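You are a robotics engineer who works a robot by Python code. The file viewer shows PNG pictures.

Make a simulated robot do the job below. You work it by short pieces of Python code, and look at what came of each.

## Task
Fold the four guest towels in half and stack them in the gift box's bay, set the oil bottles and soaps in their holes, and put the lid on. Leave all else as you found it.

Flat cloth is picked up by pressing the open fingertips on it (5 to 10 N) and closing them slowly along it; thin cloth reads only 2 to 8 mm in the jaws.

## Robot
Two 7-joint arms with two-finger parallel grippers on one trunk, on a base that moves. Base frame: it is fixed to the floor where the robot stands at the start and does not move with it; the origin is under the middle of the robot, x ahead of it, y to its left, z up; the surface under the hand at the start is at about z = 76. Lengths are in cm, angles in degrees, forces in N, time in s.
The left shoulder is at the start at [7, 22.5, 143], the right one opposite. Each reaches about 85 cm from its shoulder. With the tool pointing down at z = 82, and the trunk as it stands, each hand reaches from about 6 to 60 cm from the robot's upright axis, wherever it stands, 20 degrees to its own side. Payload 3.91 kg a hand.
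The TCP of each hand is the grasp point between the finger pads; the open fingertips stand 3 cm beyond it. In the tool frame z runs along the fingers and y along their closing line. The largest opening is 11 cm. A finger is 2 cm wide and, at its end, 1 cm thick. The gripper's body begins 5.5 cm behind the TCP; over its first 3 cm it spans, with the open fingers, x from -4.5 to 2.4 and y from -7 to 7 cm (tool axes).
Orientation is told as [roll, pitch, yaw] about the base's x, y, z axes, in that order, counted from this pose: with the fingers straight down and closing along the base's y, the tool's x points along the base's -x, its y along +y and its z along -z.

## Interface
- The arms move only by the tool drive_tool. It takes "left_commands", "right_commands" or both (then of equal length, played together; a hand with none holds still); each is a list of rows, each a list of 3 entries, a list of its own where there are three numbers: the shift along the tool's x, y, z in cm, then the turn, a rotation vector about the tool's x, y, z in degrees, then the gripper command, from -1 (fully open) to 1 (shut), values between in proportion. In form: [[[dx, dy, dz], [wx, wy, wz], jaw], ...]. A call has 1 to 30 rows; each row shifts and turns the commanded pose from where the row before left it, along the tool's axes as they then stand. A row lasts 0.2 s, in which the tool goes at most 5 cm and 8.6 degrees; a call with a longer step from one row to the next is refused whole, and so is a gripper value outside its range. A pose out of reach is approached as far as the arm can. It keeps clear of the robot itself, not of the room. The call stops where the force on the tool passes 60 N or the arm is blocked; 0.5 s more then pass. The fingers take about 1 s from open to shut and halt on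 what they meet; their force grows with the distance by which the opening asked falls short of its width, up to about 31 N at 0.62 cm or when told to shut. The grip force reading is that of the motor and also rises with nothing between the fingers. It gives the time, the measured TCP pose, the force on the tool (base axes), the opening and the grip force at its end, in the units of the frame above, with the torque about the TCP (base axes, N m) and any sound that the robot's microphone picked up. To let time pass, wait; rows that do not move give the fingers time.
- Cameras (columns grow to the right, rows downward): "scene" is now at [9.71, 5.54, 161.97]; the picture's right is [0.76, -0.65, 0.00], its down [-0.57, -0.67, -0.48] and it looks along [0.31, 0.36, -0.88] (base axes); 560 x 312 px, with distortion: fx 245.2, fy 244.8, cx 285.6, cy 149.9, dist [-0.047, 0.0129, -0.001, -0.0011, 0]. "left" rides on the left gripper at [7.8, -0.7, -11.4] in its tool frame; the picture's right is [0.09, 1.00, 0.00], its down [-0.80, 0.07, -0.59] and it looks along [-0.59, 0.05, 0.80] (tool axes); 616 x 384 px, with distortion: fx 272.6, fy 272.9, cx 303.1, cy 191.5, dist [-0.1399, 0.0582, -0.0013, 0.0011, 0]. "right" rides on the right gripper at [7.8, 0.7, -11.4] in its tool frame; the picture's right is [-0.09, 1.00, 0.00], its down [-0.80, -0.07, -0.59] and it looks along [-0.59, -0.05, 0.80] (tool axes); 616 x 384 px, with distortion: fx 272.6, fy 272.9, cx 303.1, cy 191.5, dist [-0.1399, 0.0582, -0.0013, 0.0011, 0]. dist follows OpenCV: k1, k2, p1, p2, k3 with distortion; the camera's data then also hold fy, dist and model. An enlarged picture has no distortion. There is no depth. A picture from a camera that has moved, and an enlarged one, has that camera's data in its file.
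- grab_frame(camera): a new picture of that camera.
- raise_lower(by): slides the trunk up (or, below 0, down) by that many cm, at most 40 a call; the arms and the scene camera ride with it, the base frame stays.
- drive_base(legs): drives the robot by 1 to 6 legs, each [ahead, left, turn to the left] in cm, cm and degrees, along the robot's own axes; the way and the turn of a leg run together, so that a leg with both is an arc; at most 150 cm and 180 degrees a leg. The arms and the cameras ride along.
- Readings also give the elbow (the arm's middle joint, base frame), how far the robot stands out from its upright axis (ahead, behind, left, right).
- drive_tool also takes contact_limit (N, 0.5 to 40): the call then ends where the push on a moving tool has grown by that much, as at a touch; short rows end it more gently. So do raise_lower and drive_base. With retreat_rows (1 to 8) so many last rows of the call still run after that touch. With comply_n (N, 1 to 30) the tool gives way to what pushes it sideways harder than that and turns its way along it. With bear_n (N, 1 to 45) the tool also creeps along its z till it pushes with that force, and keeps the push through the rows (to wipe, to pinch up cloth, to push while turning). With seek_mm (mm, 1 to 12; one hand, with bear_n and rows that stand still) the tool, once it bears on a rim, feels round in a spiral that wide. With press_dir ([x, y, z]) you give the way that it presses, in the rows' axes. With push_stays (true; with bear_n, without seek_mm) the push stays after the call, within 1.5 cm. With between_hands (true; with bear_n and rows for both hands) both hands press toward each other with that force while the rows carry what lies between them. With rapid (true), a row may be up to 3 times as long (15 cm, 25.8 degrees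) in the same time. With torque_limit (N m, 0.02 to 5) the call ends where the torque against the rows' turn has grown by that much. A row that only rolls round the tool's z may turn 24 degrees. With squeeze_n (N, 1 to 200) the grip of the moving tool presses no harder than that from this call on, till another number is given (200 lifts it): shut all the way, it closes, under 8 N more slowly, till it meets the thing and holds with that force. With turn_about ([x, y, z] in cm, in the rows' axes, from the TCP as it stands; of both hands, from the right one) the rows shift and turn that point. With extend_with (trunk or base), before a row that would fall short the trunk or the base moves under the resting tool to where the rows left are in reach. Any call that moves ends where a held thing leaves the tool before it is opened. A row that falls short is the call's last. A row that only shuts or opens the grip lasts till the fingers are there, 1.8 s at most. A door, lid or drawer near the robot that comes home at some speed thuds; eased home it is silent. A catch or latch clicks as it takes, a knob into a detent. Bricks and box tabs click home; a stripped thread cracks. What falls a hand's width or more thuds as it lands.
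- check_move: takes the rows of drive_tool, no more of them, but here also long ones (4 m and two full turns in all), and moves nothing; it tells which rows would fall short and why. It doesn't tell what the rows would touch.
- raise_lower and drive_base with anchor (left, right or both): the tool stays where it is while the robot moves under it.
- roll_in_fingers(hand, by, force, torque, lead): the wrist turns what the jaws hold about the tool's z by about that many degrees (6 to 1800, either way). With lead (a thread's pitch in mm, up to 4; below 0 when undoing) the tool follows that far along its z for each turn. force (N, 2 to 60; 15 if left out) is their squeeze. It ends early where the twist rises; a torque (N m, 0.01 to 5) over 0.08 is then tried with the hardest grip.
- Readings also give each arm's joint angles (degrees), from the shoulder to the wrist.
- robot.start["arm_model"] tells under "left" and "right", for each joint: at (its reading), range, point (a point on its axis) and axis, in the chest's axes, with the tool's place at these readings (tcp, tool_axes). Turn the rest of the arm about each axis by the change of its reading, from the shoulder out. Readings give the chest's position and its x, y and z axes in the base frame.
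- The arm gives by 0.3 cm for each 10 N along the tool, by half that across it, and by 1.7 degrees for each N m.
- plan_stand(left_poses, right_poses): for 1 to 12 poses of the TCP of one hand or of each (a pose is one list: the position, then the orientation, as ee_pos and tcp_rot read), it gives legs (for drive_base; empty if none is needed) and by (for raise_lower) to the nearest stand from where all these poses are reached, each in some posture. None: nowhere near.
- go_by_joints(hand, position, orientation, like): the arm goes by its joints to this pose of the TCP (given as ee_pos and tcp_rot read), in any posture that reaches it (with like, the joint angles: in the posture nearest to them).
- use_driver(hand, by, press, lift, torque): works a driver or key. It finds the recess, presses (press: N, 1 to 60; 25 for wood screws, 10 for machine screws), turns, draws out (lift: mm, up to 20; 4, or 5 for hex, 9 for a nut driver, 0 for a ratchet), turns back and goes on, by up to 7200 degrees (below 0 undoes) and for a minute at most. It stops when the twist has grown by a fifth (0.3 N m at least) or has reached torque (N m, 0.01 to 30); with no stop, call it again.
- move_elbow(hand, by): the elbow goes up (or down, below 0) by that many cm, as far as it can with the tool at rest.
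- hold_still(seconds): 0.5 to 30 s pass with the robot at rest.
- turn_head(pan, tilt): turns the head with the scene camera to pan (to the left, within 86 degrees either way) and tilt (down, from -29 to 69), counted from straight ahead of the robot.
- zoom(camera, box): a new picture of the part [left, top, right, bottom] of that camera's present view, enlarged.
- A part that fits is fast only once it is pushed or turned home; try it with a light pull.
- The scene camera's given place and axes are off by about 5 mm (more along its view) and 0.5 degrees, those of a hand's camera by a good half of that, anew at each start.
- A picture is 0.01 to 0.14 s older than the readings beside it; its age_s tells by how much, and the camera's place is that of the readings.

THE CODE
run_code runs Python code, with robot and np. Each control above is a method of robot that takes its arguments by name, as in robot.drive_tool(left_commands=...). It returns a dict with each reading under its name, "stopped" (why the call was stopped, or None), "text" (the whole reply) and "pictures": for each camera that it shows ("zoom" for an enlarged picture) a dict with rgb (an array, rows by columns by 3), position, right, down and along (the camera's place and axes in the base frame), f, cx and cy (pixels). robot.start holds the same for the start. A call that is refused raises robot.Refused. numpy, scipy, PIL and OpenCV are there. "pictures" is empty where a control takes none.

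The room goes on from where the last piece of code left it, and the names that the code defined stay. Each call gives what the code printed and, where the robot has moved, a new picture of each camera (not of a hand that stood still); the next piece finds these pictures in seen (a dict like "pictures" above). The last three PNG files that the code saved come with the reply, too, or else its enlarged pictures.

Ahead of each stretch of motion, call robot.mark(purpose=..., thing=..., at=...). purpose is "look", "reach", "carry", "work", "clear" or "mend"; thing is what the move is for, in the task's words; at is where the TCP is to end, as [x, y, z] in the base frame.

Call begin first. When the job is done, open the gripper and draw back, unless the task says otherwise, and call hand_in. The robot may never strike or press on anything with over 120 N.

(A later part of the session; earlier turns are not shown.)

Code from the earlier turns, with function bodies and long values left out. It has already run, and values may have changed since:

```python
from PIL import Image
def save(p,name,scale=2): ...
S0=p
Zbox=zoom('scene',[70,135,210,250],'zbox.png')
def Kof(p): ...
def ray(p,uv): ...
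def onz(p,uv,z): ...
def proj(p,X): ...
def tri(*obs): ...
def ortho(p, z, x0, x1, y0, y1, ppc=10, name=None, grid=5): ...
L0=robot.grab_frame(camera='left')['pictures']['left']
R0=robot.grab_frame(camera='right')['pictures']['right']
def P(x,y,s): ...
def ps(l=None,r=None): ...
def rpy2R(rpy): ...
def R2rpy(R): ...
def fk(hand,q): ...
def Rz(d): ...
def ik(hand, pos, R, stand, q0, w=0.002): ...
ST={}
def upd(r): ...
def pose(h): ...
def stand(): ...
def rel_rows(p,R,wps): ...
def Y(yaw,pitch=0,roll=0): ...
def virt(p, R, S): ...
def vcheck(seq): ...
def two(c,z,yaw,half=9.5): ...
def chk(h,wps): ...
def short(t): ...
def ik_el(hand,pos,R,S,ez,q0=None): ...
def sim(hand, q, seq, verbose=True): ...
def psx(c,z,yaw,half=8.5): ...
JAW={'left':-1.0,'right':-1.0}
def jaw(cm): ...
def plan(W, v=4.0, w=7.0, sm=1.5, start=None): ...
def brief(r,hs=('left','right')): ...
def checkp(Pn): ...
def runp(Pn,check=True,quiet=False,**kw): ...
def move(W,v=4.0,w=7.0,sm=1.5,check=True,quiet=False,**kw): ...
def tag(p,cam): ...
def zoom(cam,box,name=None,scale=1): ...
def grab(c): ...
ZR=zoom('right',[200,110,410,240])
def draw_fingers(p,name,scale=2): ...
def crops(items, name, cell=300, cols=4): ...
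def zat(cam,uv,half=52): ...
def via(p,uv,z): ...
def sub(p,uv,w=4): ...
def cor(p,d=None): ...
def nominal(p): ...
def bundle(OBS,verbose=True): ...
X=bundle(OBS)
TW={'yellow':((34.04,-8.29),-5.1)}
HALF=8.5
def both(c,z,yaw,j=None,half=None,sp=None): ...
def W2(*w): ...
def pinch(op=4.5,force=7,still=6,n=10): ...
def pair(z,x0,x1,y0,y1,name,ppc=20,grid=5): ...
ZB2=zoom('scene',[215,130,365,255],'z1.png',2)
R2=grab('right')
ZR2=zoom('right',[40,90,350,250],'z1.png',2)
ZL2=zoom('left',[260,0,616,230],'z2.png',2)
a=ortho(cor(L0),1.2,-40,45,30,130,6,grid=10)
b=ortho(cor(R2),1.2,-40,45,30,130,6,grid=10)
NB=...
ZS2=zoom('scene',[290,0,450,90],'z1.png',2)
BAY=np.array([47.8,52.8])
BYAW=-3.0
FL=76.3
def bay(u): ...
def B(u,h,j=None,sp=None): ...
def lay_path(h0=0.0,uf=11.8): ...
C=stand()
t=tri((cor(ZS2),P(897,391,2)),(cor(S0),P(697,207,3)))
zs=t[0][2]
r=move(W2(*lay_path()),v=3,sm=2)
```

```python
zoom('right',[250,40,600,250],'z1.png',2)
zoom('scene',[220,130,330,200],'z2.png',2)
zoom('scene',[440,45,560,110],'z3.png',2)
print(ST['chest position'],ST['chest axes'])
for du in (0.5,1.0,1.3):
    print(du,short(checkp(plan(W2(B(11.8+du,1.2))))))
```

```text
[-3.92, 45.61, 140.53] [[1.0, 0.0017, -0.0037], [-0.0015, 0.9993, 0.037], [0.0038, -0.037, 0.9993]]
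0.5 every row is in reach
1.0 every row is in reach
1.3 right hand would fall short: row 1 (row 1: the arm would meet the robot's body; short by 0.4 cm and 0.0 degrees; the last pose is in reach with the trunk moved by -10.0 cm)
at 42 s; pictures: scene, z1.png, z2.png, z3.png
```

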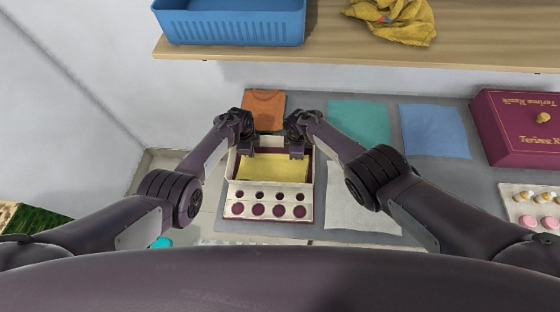

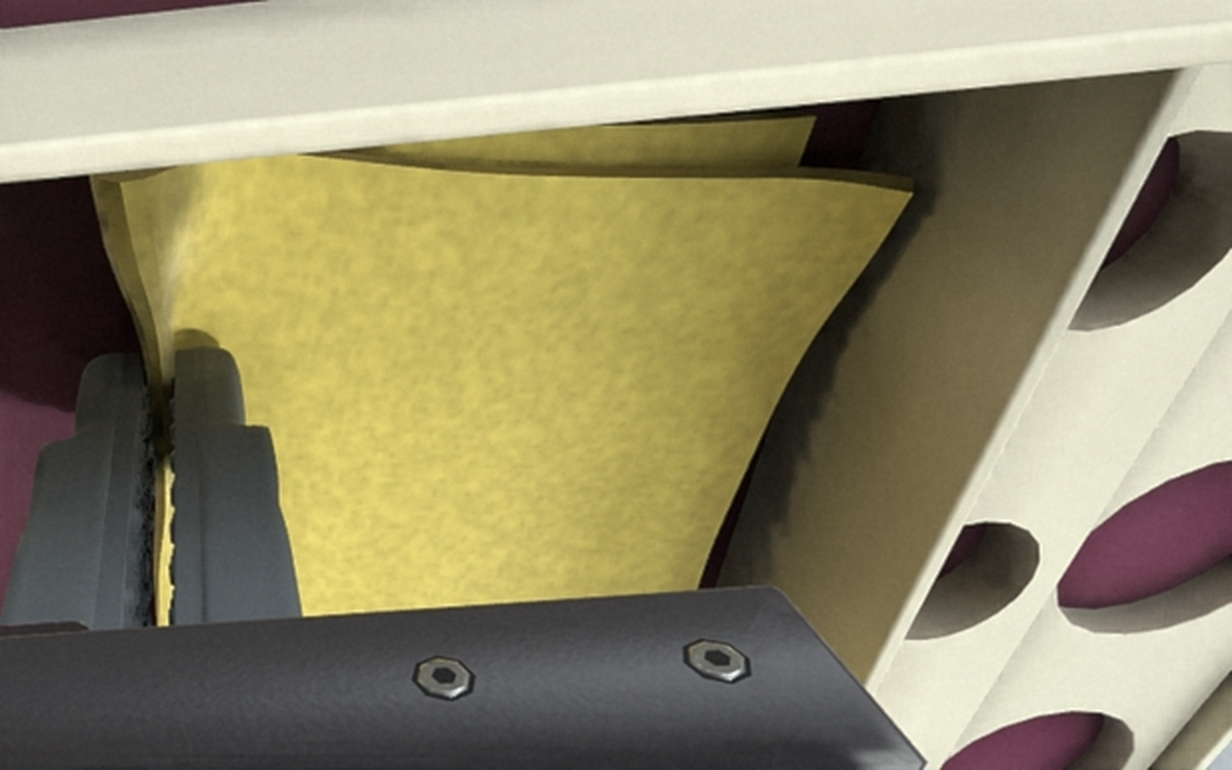

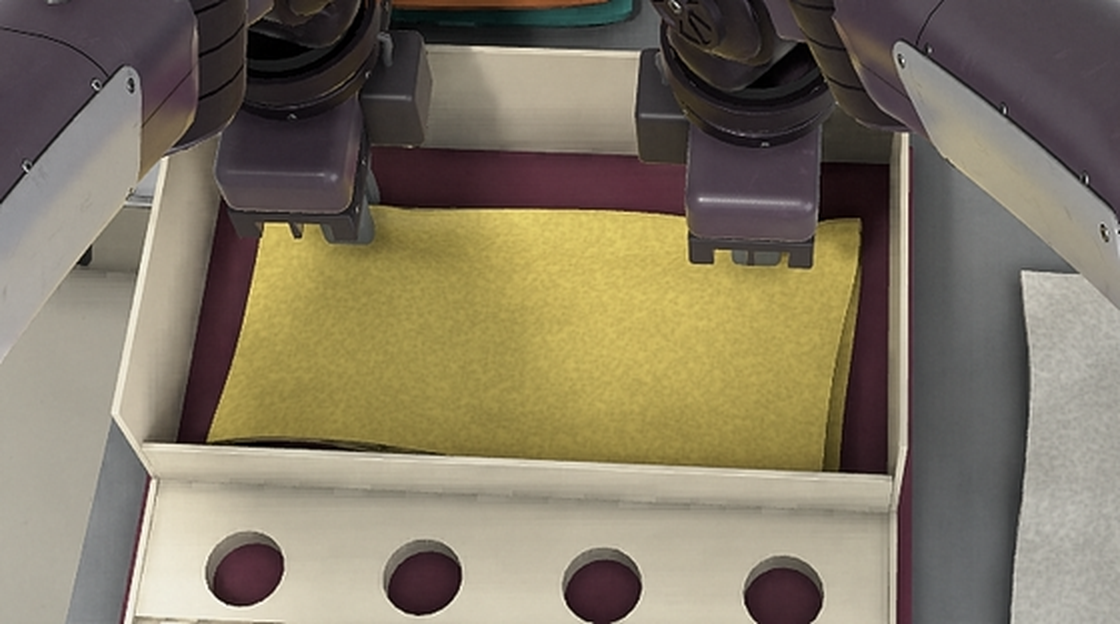

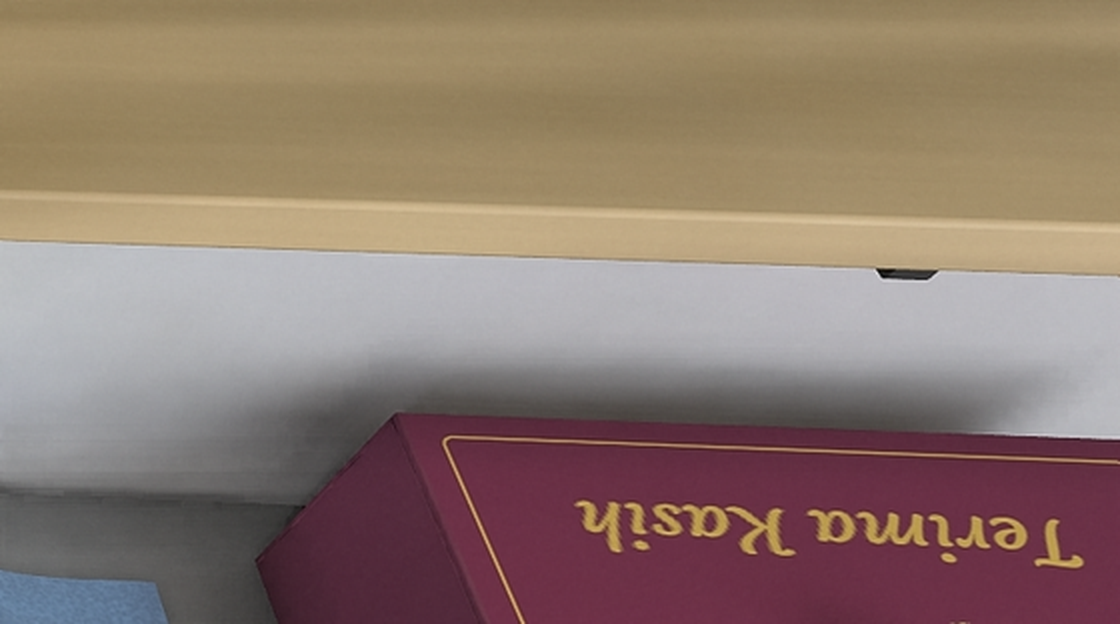

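```python
z=cor(nominal(ZR))
for uv in [(1197,582),(1130,435),(1042,257),(935,135)]:
    o,v=ray(z,P(*uv,2)); q=o+v*(1-o[0])/v[0]; print('finger outer',q[2].round(1),(q[1]-ZR['gap']/2).round(2))
robot.mark(purpose="carry", thing="yellow guest towel (lay flat in the bay)", at=[*bay(12.7),80.5])
r=move(W2(B(12.7,1.2,sp=0.6)),sm=1)
robot.mark(purpose="clear", thing="yellow guest towel", at=[37,48.6,90.5])
r=move(W2(B(12.45,1.2,jaw(1.8),sp=0.12),B(12.45,1.25,jaw(1.8),sp=0.03),B(12.3,5,sp=1.3),B(10.5,10.5,jaw(2.5),sp=2.5),both((36.6,48.6),90.5,-5.2,jaw(4.5),sp=3.5)),sm=1.5)
zoom('scene',[215,125,335,205],'z2.png',2);
```

```text
finger outer -4.0 1.46
finger outer -2.5 1.48
finger outer 0.1 1.45
finger outer 2.6 1.0
t=43.6 stopped=stopped in row 3 (right hand): the force on the tool passed its limit at 117 N (the readings are from after the stop); the commanded pose is now the measured one base=[-3.95, 51.02, 0.1] chest=140.5
 l p=[52.81, 60.24, 80.58] r=[0.1, -1.1, -93.4] F=[-0.8, -6.3, 0.5] gap=0.44 gf=30.7 q=[38, -5, -10, 24, -11, -60, -74] el=[22.4, 70.5, 117.8]
 r p=[50.58, 43.08, 80.05] r=[2.0, 0.1, 86.4] F=[0.8, 1.6, 6.0] gap=0.41 gf=31.0 q=[46, -14, -22, 8, -10, -57, -53] el=[24.7, 36.1, 121.3]
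 >> left joints allow a turn about the tool's z of: [110.0, -270.0]
 >> right joints allow a turn about the tool's z of: [220.0, -30.0]
 >> stops so far: 1, the hardest at 117 N
 >> stopped in row 3 (right hand): the force on the tool passed its limit at 117 N (the readings are from after the stop); the commanded pose is now the measured one
t=49.3 stopped=None base=[-3.95, 51.03, 0.1] chest=140.6
 l p=[37.11, 57.25, 90.43] r=[0.1, 0.8, -94.9] F=[0.2, -1.8, -0.8] gap=4.33 gf=0.1 q=[-3, 0, -16, 94, -15, -90, -64] el=[2.8, 72.5, 110.1]
 r p=[35.8, 39.72, 90.34] r=[0.5, 1.1, 85.0] F=[2.0, -1.4, 0.6] gap=4.37 gf=0.0 q=[-1, 2, -24, 94, -15, -94, -46] el=[3.8, 27.8, 110.1]
 >> left joints allow a turn about the tool's z of: [170.0, -310.0]
 >> right joints allow a turn about the tool's z of: [300.0, -170.0]
 >> stops so far: 1, the hardest at 117 N
at 49 s; hardest force stop 117 N; pictures: scene, right, left, z2.png
```

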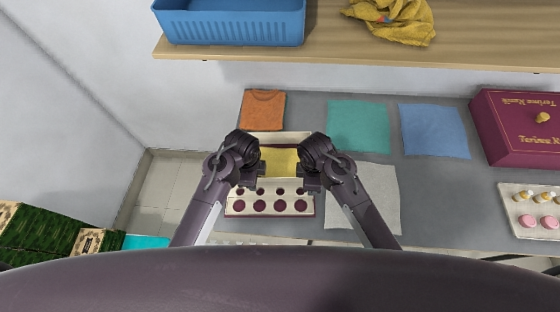

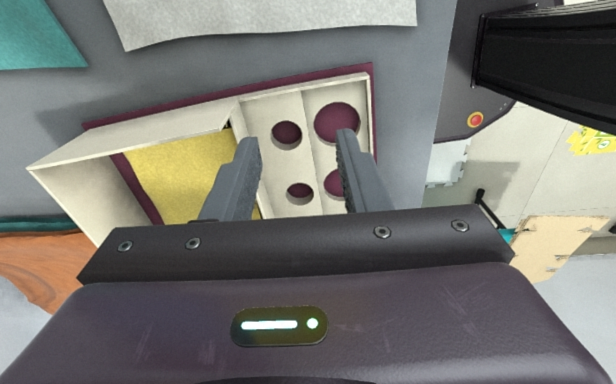

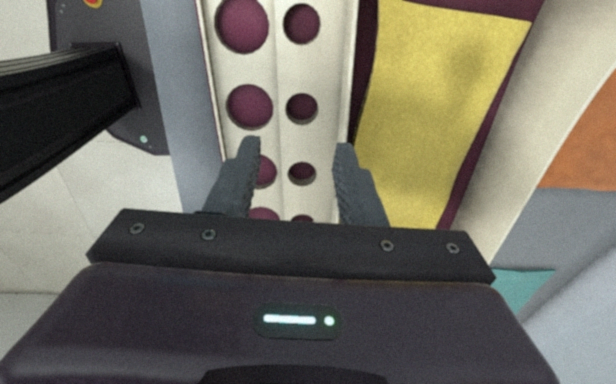

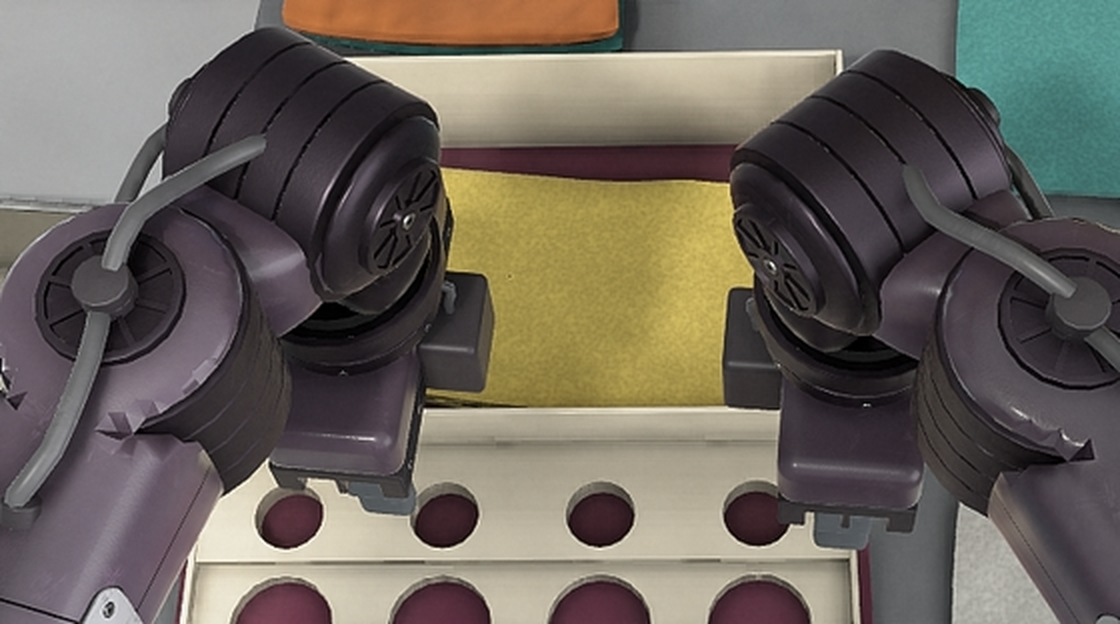

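```python
class Stop(Exception): pass
def runp(Pn,check=True,quiet=False,allow=False,**kw):
    hs=list(Pn)
    if check:
        t=checkp(Pn)
        if 'short' in t: raise Stop(t)
    rows={h:rel_rows(*pose(h),Pn[h]) for h in hs}; n=len(Pn[hs[0]])
    for a in range(0,n,30):
        r=upd(robot.drive_tool(**{h+'_commands':rows[h][a:a+30] for h in hs},**kw))
        if r['stopped'] or 'out of reach' in r['text']: break
    for h in hs: JAW[h]=Pn[h][-1][2]
    bad=r['stopped'] or 'out of reach' in r['text']
    if not quiet or bad: brief(r,hs)
    if bad and not allow: raise Stop('stopped')
    return r
L3=grab('left');R3=grab('right');S3=grab('scene')
ZR3=zoom('right',[10,30,420,260],'z1.png',2)
ZL3=zoom('left',[190,0,600,256],'z2.png',2)
pair(77,22,62,33,72,'o1.png',ppc=17)
```

```text
at 49 s; pictures: z1.png, z2.png, o1.png
```

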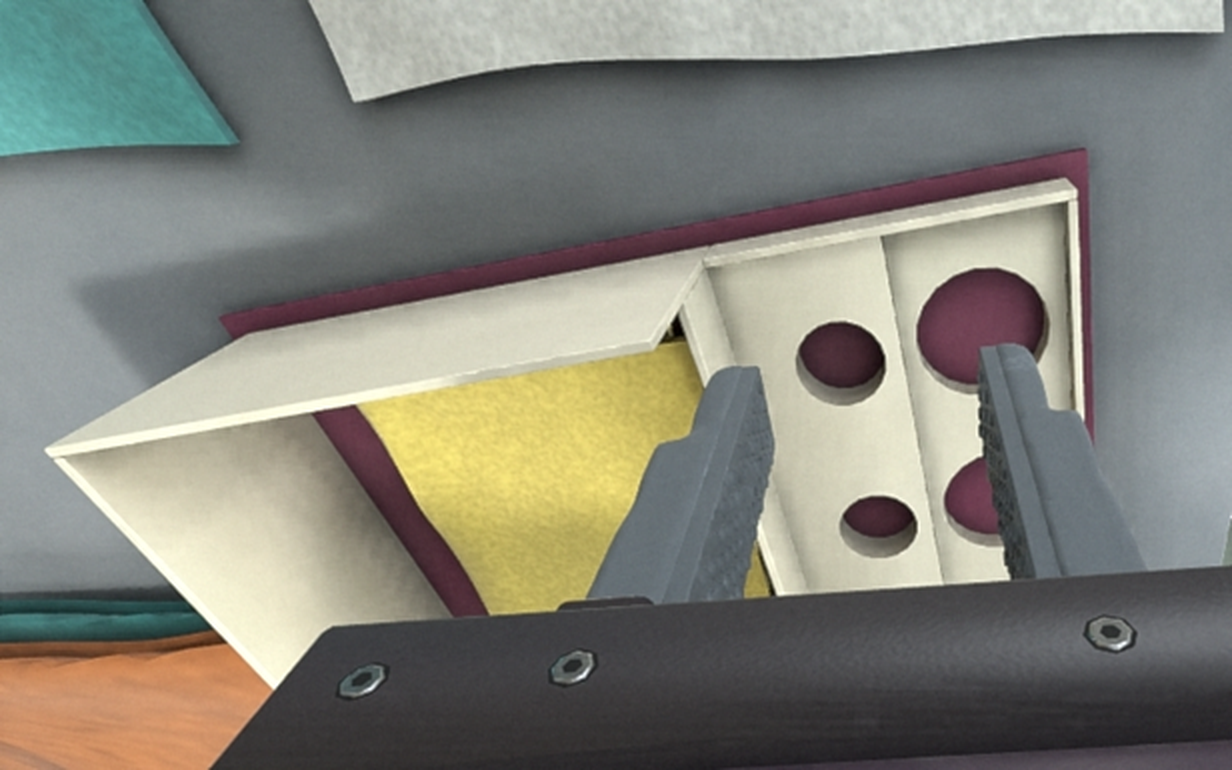

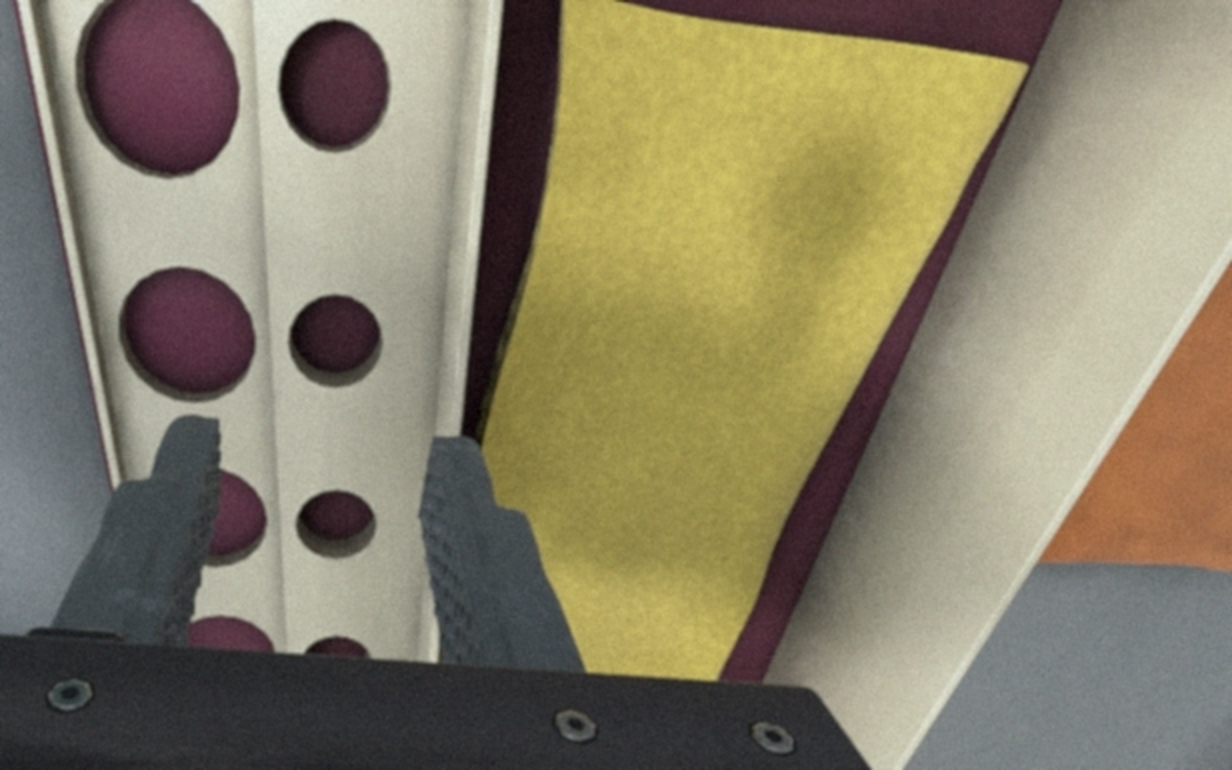

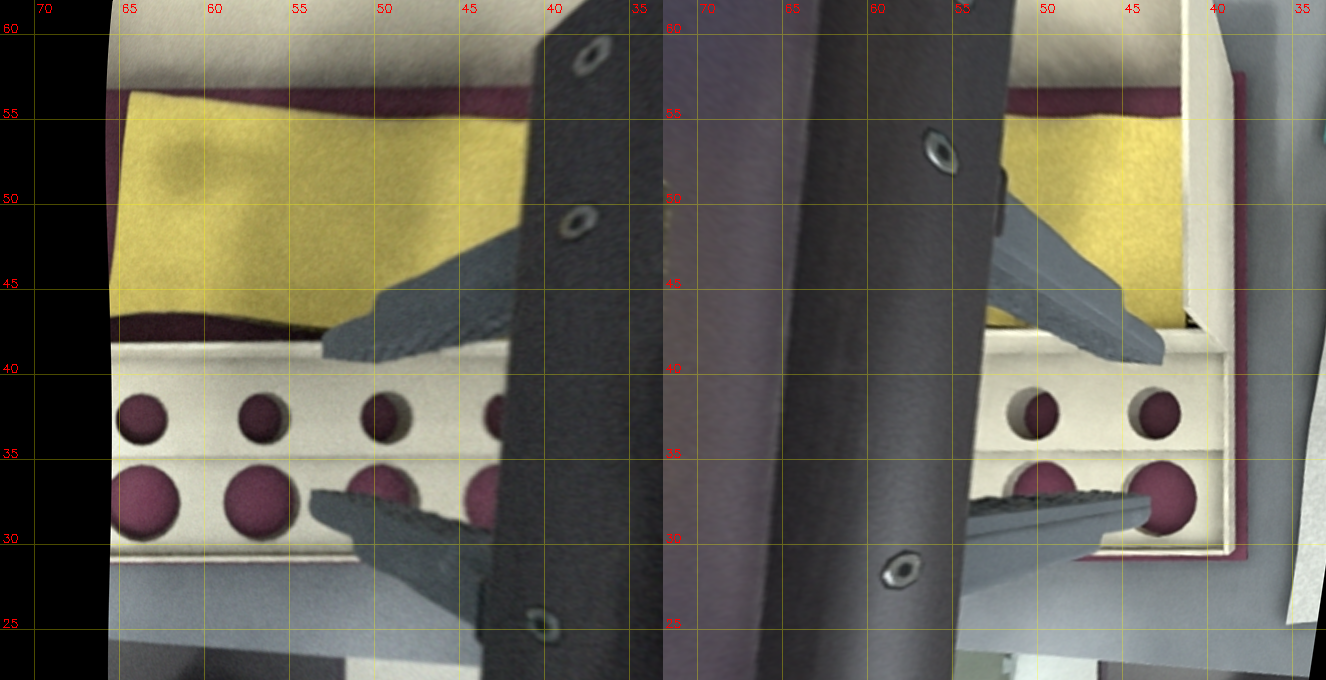

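```python
z=cor(ZR3)
pts=dict(plNR=onz(z,P(1086,151,2),76.2),plFR=onz(z,P(219,318,2),76.2),topFR=onz(z,P(46,451,2),84.2),topNR=onz(z,P(655,342,2),84.2),div=onz(z,P(679,314,2),81.2))
for k,v in pts.items(): print(k,v)
z=cor(ZL3)
print('far floor edge',onz(z,P(1060,3,2),76.3),onz(z,P(765,680,2),76.3),'div top inner',onz(z,P(502,3,2),81.2),onz(z,P(463,430,2),81.2),'far top',onz(z,P(1228,262,2),84.2),onz(z,P(902,765,2),84.2))
TW['white']=((36.28,21.6),-5.2); TW['teal']=((65.55,19.3),-5.25); TW['blue']=((63.27,-10.57),-5.2)
c,yaw=TW['white']
robot.mark(purpose="reach", thing="white guest towel", at=[c[0],c[1],90])
r=upd(robot.drive_base(legs=[[0,-27,0]])); brief(r); print(ST['chest position'],ST['chest axes'])
```

```text
plNR [28.9  37.93 76.2 ]
plFR [58.53 38.01 76.2 ]
topFR [57.83 38.76 84.2 ]
topNR [41.02 38.7  84.2 ]
div [41.22 39.08 81.2 ]
far floor edge [57.3  65.71 76.3 ] [57.67 40.28 76.3 ] div top inner [41.08 65.49 81.2 ] [41.25 55.23 81.2 ] far top [57.7  60.81 84.2 ] [57.82 43.62 84.2 ]
t=51.9 stopped=None base=[-4.57, 23.86, 0.0] chest=140.2
 l p=[37.22, 29.91, 90.35] r=[0.0, 0.3, -95.0] F=[-1.2, -2.6, -0.1] gap=4.33 gf=0.0 q=[0, 0, -23, 92, -13, -92, -60] el=[4.5, 45.3, 110.2]
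 r p=[35.96, 12.86, 90.28] r=[0.6, 0.8, 85.1] F=[1.3, -1.7, 1.2] gap=4.37 gf=0.0 q=[-4, 1, -16, 97, -18, -93, -52] el=[2.2, 1.2, 110.1]
 >> stops so far: 1, the hardest at 117 N
[-4.07, 23.45, 140.16] [[1.0, 0.0015, -0.0024], [-0.0014, 1.0, 0.0017], [0.0024, -0.0016, 1.0]]
at 52 s; pictures: scene, right, left
```

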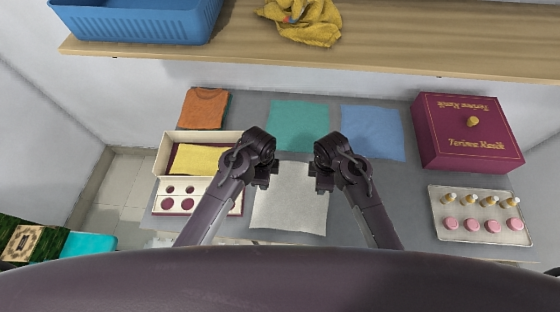

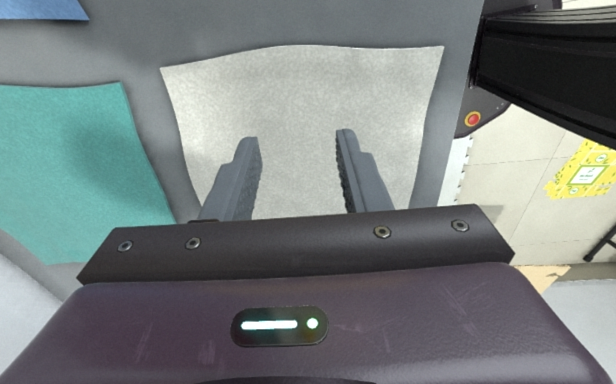

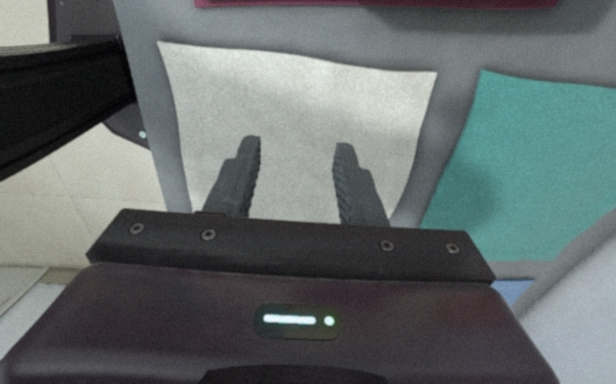

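```python
BAY=np.array([49.35,53.3]); BYAW=0.2
L4=grab('left');R4=grab('right')
def corners(Lp,Rp,nl,fl,fr,nr):
    Q=[onz(cor(p),sub(p,uv),76.37) for p,uv in ((Lp,nl),(Lp,fl),(Rp,fr),(Rp,nr))]
    Q=np.array(Q); a=(Q[0]+Q[1])/2; b=(Q[2]+Q[3])/2
    print(Q[:,:2]); c=(a+b)[:2]/2; yaw=-np.degrees(np.arctan2(a[0]-b[0],a[1]-b[1])); print(c,yaw); return c,yaw
corners(L4,R4,(158,41),(437,72),(160,67),(444,46))
def lay_path(h0=0.0,uf=12.2):
    return [B(-6,13.6),B(1,12.0,sp=2.5),B(5.5,7.0+h0*0.5,sp=1.8),B(8,3.8+h0*0.8,sp=1.5),B(uf,1.5+h0,sp=1.0)]
cz=132.7; A=[-4.3,23.0,0,cz]; Bs=[0,52.5,0,cz+.3]
c,yaw=TW['white']
seq=[(A,)+two(c,79.4,yaw,HALF),(A,)+two((c[0]-1,c[1]),88,yaw,HALF),(A,)+two((29.5,23),94,0,HALF)]+[(Bs,w[0][:2],w[1][:2]) for w in lay_path(0.8)]
print(short(vcheck(seq)))
for i,h in ((1,'left'),(2,'right')): sim(h,np.array(ST[h+'_joint angles']),[(s[0],)+tuple(s[i]) for s in seq])
```

```text
[[24.81 35.25]
 [49.91 32.63]
 [47.71  7.95]
 [22.73 10.6 ]]
[36.29 21.61] -4.954078363630795
every row is in reach
   l [37.05 30.07 79.4 ] [  1.   0. -23.  86. -12. -86. -60.] 0.0 elbow [  5.  45. 103.]
   l [36.05 30.07 88.  ] [  -2.   -2.  -21.  101.  -13. -100.  -61.] 0.0 elbow [  3.  44. 103.]
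   l [29.5 31.5 94. ] [ -13.    1.  -23.  121.  -12. -109.  -57.] 0.0 elbow [ -2.  46. 103.]
   l [35.27 61.75 92.9 ] [ -11.    0.  -21.  118.  -12. -107.  -58.] 0.0 elbow [  3.  75. 103.]
   l [42.27 61.78 91.3 ] [  -0.   -3.  -17.  104.  -12. -105.  -62.] 0.0 elbow [  9.  73. 103.]
   l [46.77 61.79 86.7 ] [  7.  -4. -15.  88. -11. -96. -63.] 0.0 elbow [ 13.  73. 104.]
   l [49.27 61.8  83.74] [ 12.  -4. -15.  78. -11. -91. -63.] 0.0 elbow [ 15.  73. 104.]
   l [53.47 61.81 81.6 ] [ 21.  -5. -14.  63. -10. -85. -65.] 0.0 elbow [ 19.  72. 106.]
   r [35.51 13.13 79.4 ] [ -4.   3. -18.  91. -16. -86. -50.] 0.0 elbow [  2.   0. 103.]
   r [34.51 13.13 88.  ] [  -7.   -1.  -15.  107.  -17. -100.  -53.] 0.0 elbow [  1.   2. 103.]
   r [29.5 14.5 94. ] [ -14.   -2.  -19.  121.  -19. -110.  -54.] 0.0 elbow [ -3.   2. 103.]
   r [35.33 44.75 92.9 ] [ -11.   -2.  -20.  117.  -19. -108.  -53.] 0.0 elbow [  3.  32. 103.]
   r [42.33 44.78 91.3 ] [   1.   -5.  -16.  102.  -18. -105.  -57.] 0.0 elbow [  9.  33. 103.]
   r [46.83 44.79 86.7 ] [  8.  -4. -15.  87. -18. -97. -57.] 0.0 elbow [ 13.  33. 104.]
   r [49.33 44.8  83.74] [ 13.  -4. -16.  77. -17. -91. -57.] 0.0 elbow [ 16.  33. 104.]
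   r [53.53 44.81 81.6 ] [ 22.  -5. -16.  62. -15. -84. -59.] 0.0 elbow [ 20.  33. 106.]
at 52 s; pictures: scene
```

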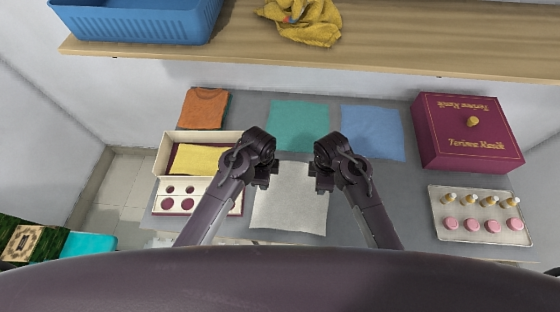

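```python
c,yaw=(36.29,21.6),-5.1
robot.mark(purpose="reach", thing="white guest towel", at=[c[0],c[1],79.4])
r=upd(robot.raise_lower(by=-7)); brief(r)
assert not r['stopped']
r=move(W2(both(c,80.0,yaw,jaw(4.5),sp=1.2)),quiet=True)
robot.mark(purpose="work", thing="white guest towel (pinch along its middle line)", at=[c[0],c[1],79.4])
r=pinch(still=4,n=8)
pair(76.35,20,52,5,38,'o1.png')
```

```text
t=53.3 stopped=None base=[-4.57, 23.87, 0.0] chest=133.2
 l p=[37.23, 30.08, 83.38] r=[0.0, 0.3, -94.9] F=[0.2, -1.9, -0.3] gap=4.33 gf=0.1 q=[0, 0, -23, 92, -11, -92, -61] el=[4.5, 45.3, 103.2]
 r p=[35.98, 12.98, 83.36] r=[0.6, 0.8, 85.1] F=[2.7, -1.0, 1.3] gap=4.37 gf=0.0 q=[-4, 1, -16, 97, -18, -93, -52] el=[2.2, 1.3, 103.1]
 >> stops so far: 1, the hardest at 117 N
t=59.9 stopped=None base=[-4.57, 23.87, 0.0] chest=133.2
 l p=[36.92, 29.9, 79.32] r=[0.1, 0.2, -95.2] F=[-4.0, 0.2, 6.6] gap=0.41 gf=31.3 q=[1, 1, -24, 85, -11, -85, -60] el=[4.9, 45.8, 103.2]
 r p=[35.59, 13.2, 79.38] r=[-0.2, 0.0, 84.8] F=[2.2, -2.5, 6.4] gap=0.44 gf=30.7 q=[-4, 3, -18, 91, -17, -85, -50] el=[2.3, 0.3, 103.1]
 >> left joints allow a turn about the tool's z of: [250.0, -120.0]
 >> right joints allow a turn about the tool's z of: [160.0, -250.0]
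 >> stops so far: 1, the hardest at 117 N
at 60 s; pictures: scene, right, left, o1.png
```

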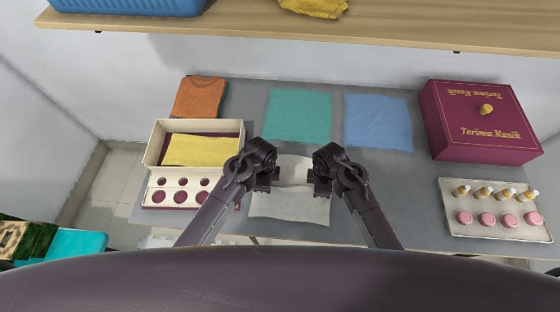

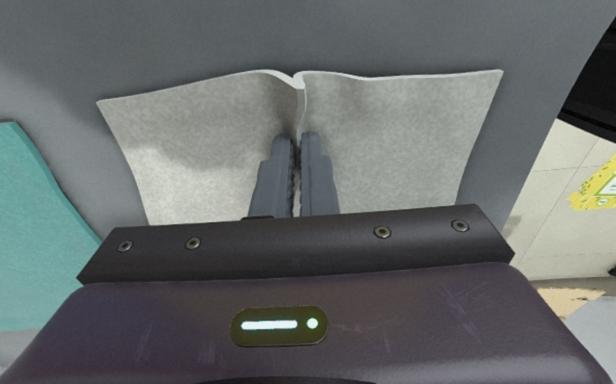

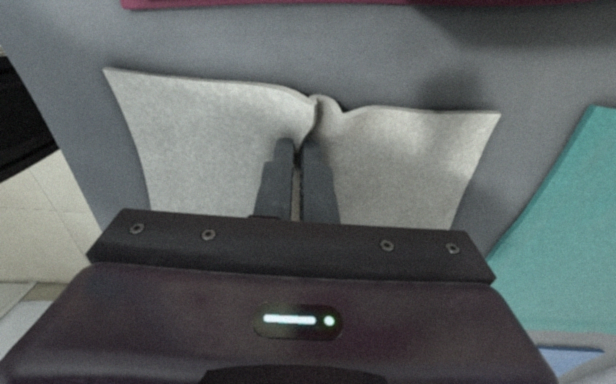

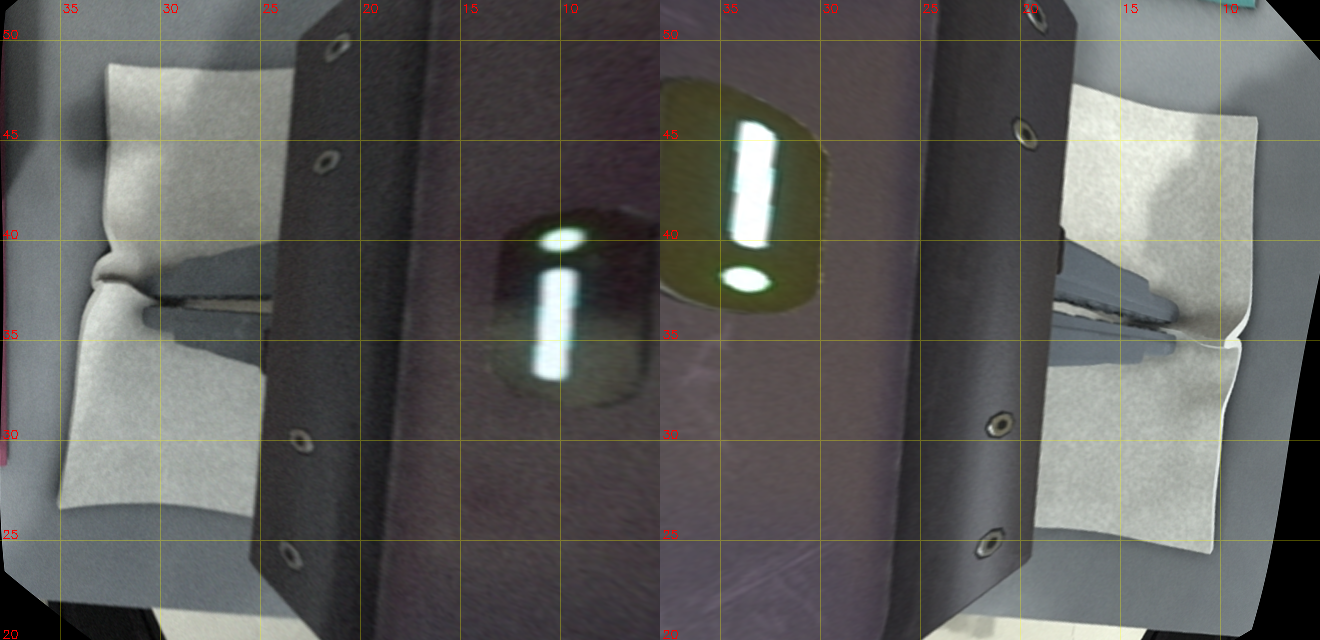

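```python
robot.mark(purpose="work", thing="white guest towel (lift so it folds in half)", at=[29.5,21,94])
r=move(W2(both(c,82,yaw,sp=1.2),both((c[0]-0.7,c[1]),90,yaw,sp=2),both((29.8,20.5),94.2,0,sp=2.2)),v=2,sm=2)
assert ST['left_finger_gap']>0.25 and ST['right_finger_gap']>0.25
robot.mark(purpose="carry", thing="white guest towel to the gift box's bay", at=[34,54,94.2])
r=upd(robot.drive_base(legs=[[4.2,34,0]])); brief(r); print(ST['chest position'],ST['chest axes'])
pair(77,22,62,33,72,'o1.png',ppc=17)
```

```text
t=62.8 stopped=None base=[-4.57, 23.87, 0.0] chest=133.2
 l p=[30.01, 29.08, 93.99] r=[-0.2, -0.6, -90.0] F=[0.0, -4.8, -0.1] gap=0.41 gf=30.9 q=[-10, 0, -27, 118, -11, -109, -53] el=[-0.8, 45.4, 103.3]
 r p=[29.85, 11.96, 93.9] r=[0.3, 0.1, 89.9] F=[2.5, 1.0, 1.6] gap=0.41 gf=30.5 q=[-16, -4, -13, 122, -21, -109, -58] el=[-3.7, 3.4, 103.9]
 >> left joints allow a turn about the tool's z of: [70.0, -10.0]
 >> right joints allow a turn about the tool's z of: [20.0, -40.0]
 >> stops so far: 1, the hardest at 117 N
t=66.0 stopped=None base=[-0.54, 57.75, 0.1] chest=133.6
 l p=[33.95, 63.28, 94.07] r=[0.1, 0.1, -90.1] F=[-0.6, -5.4, -1.2] gap=0.41 gf=31.0 q=[-14, 0, -20, 121, -12, -106, -60] el=[1.0, 79.6, 103.7]
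 r p=[33.7, 46.03, 94.02] r=[0.3, 0.0, 89.9] F=[1.2, 4.1, -0.8] gap=0.41 gf=31.6 q=[-13, -1, -21, 120, -21, -110, -50] el=[2.0, 36.6, 103.5]
 >> stops so far: 1, the hardest at 117 N
[-0.04, 52.94, 133.58] [[1.0, 0.0004, -0.0018], [-0.0004, 0.9993, 0.037], [0.0018, -0.037, 0.9993]]
at 67 s; pictures: scene, right, left, o1.png
```

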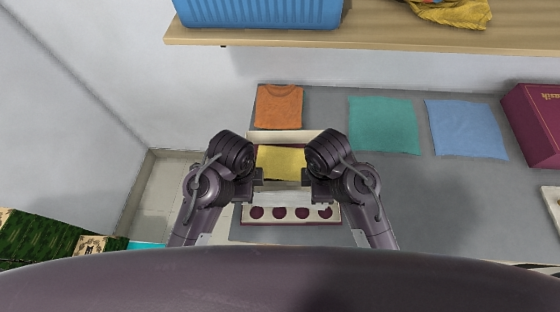

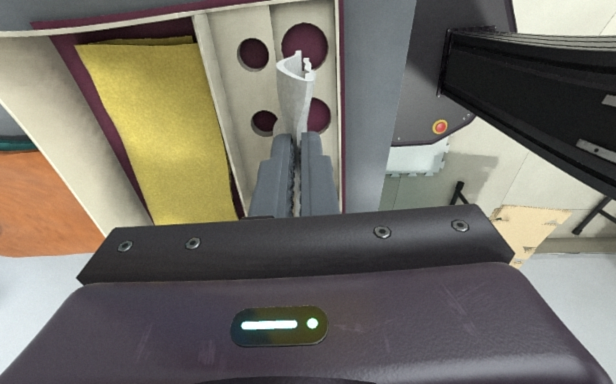

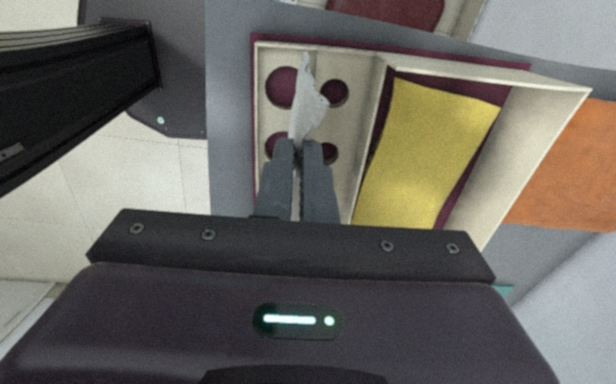

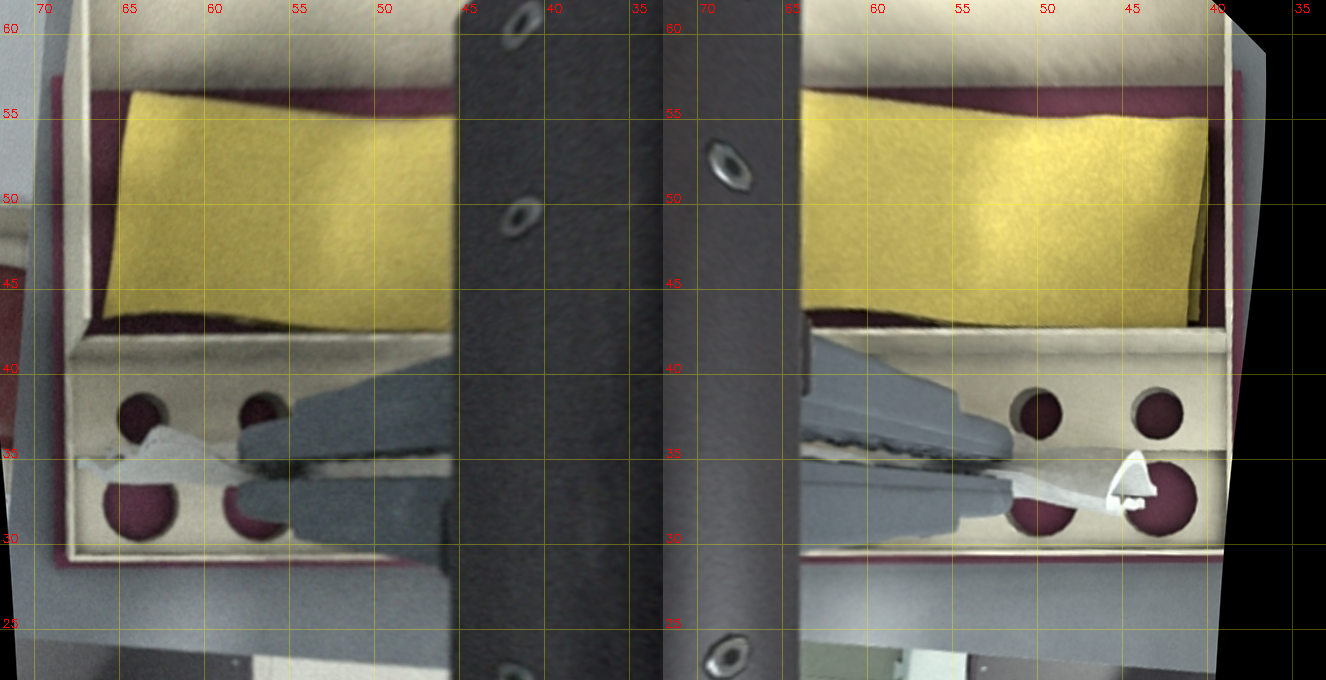

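```python
BAY=np.array([49.35,53.35])
robot.mark(purpose="carry", thing="white guest towel into the gift box's bay", at=[*bay(12.1),81.6])
r=move(W2(*lay_path(0.8,12.1)),v=3,sm=2)
pair(78,36,62,35,71,'o1.png',ppc=18)
zoom('scene',[225,120,345,200],'z2.png',2);
```

```text
t=72.3 stopped=None base=[-0.54, 57.74, 0.1] chest=133.6
 l p=[53.22, 62.11, 81.6] r=[0.2, 0.1, -89.9] F=[0.4, -7.8, -0.7] gap=0.41 gf=30.7 q=[21, -6, -14, 62, -14, -82, -61] el=[19.2, 76.9, 106.0]
 r p=[53.21, 44.82, 81.76] r=[-0.1, 0.5, 90.0] F=[-0.4, 4.4, -0.2] gap=0.41 gf=30.7 q=[21, -2, -17, 64, -16, -86, -58] el=[19.2, 37.2, 105.9]
 >> left joints allow a turn about the tool's z of: [240.0, -40.0]
 >> right joints allow a turn about the tool's z of: [90.0, -240.0]
 >> stops so far: 1, the hardest at 117 N
at 72 s; pictures: scene, right, left, o1.png, z2.png
```

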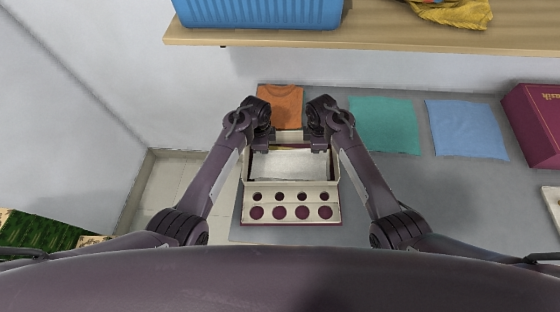

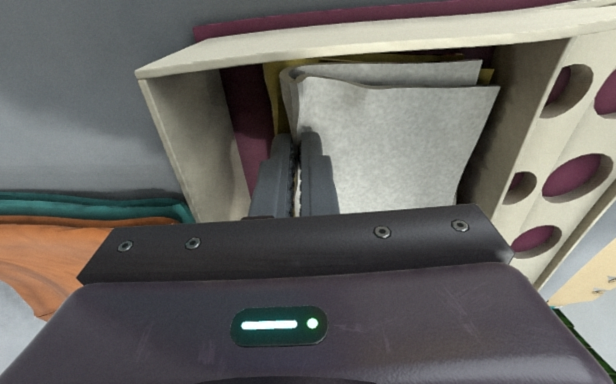

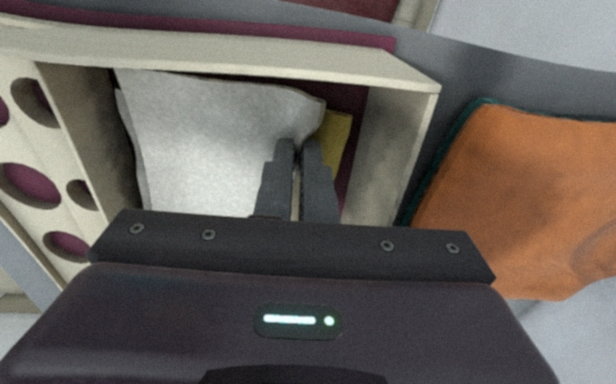

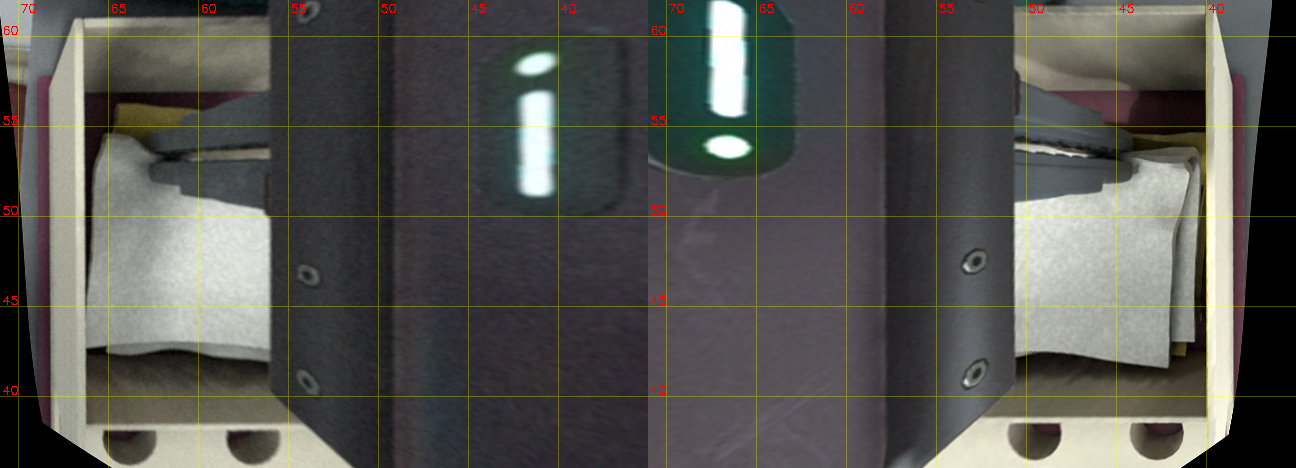

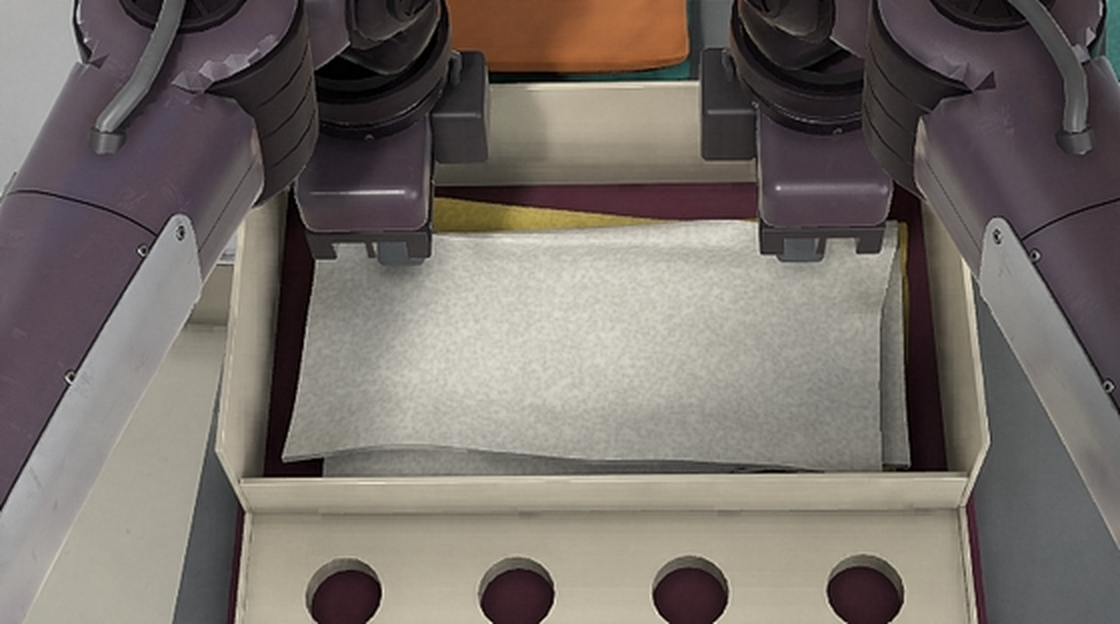

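```python
def release(uf,h,to,zto,yto):
    return move(W2(B(uf,h+0.02,jaw(2.0),sp=0.02),B(uf,h+0.08,jaw(2.0),sp=0.03),B(uf,h+4,sp=1.3),B(uf-2,max(10.5,h+7),jaw(2.6),sp=2.5),both(to,zto,yto,jaw(4.5),sp=3.5)),sm=1.5)
robot.mark(purpose="clear", thing="white guest towel", at=[37.5,59,92.5])
r=release(12.0,2.35,(37.7,59.5),92.5,-5.2)
pair(78,36,62,35,71,'o1.png',ppc=18)
c,yaw=TW['teal']; A=[6.3,16,0,124.4]
seq=[(A,)+two((44,19),83.5,yaw,HALF),(A,)+two((62,19.3),83,yaw,HALF),(A,)+two(c,79.4,yaw,HALF),(A,)+two((64.5,19.3),87,yaw,HALF),(A,)+two((52,17),87,yaw,HALF),(A,)+two((40.5,13),85.2,0,HALF)]
print(short(vcheck(seq)))
for i,h in ((1,'left'),(2,'right')): sim(h,np.array(ST[h+'_joint angles']),[(s[0],)+tuple(s[i]) for s in seq])
```

```text
t=78.2 stopped=None base=[-0.54, 57.74, 0.1] chest=133.6
 l p=[38.33, 68.07, 92.46] r=[-0.3, 0.4, -94.9] F=[0.4, -1.6, -1.5] gap=4.33 gf=0.0 q=[-10, -5, -8, 114, -17, -105, -72] el=[3.49, 77.5, 103.4]
 r p=[36.93, 50.52, 92.25] r=[-0.2, 0.0, 85.1] F=[0.8, -0.6, 0.1] gap=4.37 gf=0.1 q=[-4, -2, -27, 108, -19, -107, -40] el=[6.4, 37.2, 103.2]
 >> left joints allow a turn about the tool's z of: [30.0, -40.0]
 >> right joints allow a turn about the tool's z of: [0.0, -60.0]
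 >> stops so far: 1, the hardest at 117 N
right hand would fall short: row 3, 4 (row 3: the arm would meet the robot's body; short by 5.0 cm and 0.0 degrees; another posture of the arm reaches the last pose)
   l [44.78 27.46 83.5 ] [  -8.   -3.  -13.  113.  -17. -106.  -66.] 0.0 elbow [11. 37. 95.]
   l [62.78 27.76 83.  ] [ 25.  -6.  -7.  73. -15. -99. -71.] 0.0 elbow [28. 35. 98.]
   l [66.33 27.76 79.4 ] [ 33.  -6.  -8.  56. -13. -89. -72.] 0.0 elbow [ 31.  36. 101.]
   l [65.28 27.76 87.  ] [  32.   -7.   -6.   70.  -14. -103.  -73.] 0.0 elbow [ 31.  35. 100.]
   l [52.78 25.46 87.  ] [   9.   -8.  -12.  100.  -15. -111.  -68.] 0.0 elbow [20. 34. 95.]
   l [40.5 21.5 85.2] [ -10.   -0.  -27.  117.  -13. -109.  -51.] 0.0 elbow [10. 38. 95.]
   r [43.22 10.54 83.5 ] [  -7.   -3.  -22.  111.  -19. -107.  -45.] 0.0 elbow [12. -4. 94.]
   r [61.22 10.84 83.  ] [ 25.  -9. -13.  72. -17. -99. -52.] 0.0 elbow [28. -1. 99.]
   r [64.77 10.84 79.4 ] [ 33.  -9. -14.  55. -15. -89. -53.] 0.0 elbow [ 31.  -1. 101.]
   r [63.72 10.84 87.  ] [  31.  -11.  -11.   70.  -17. -103.  -53.] 0.0 elbow [ 30.  -0. 100.]
   r [51.22  8.54 87.  ] [   7.   -9.  -14.  102.  -19. -112.  -52.] 0.0 elbow [19. -1. 95.]
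   r [40.5  4.5 85.2] [ -16.   -4.  -12.  122.  -23. -109.  -57.] 0.0 elbow [ 7. -4. 95.]
at 78 s; pictures: scene, right, left, o1.png
```

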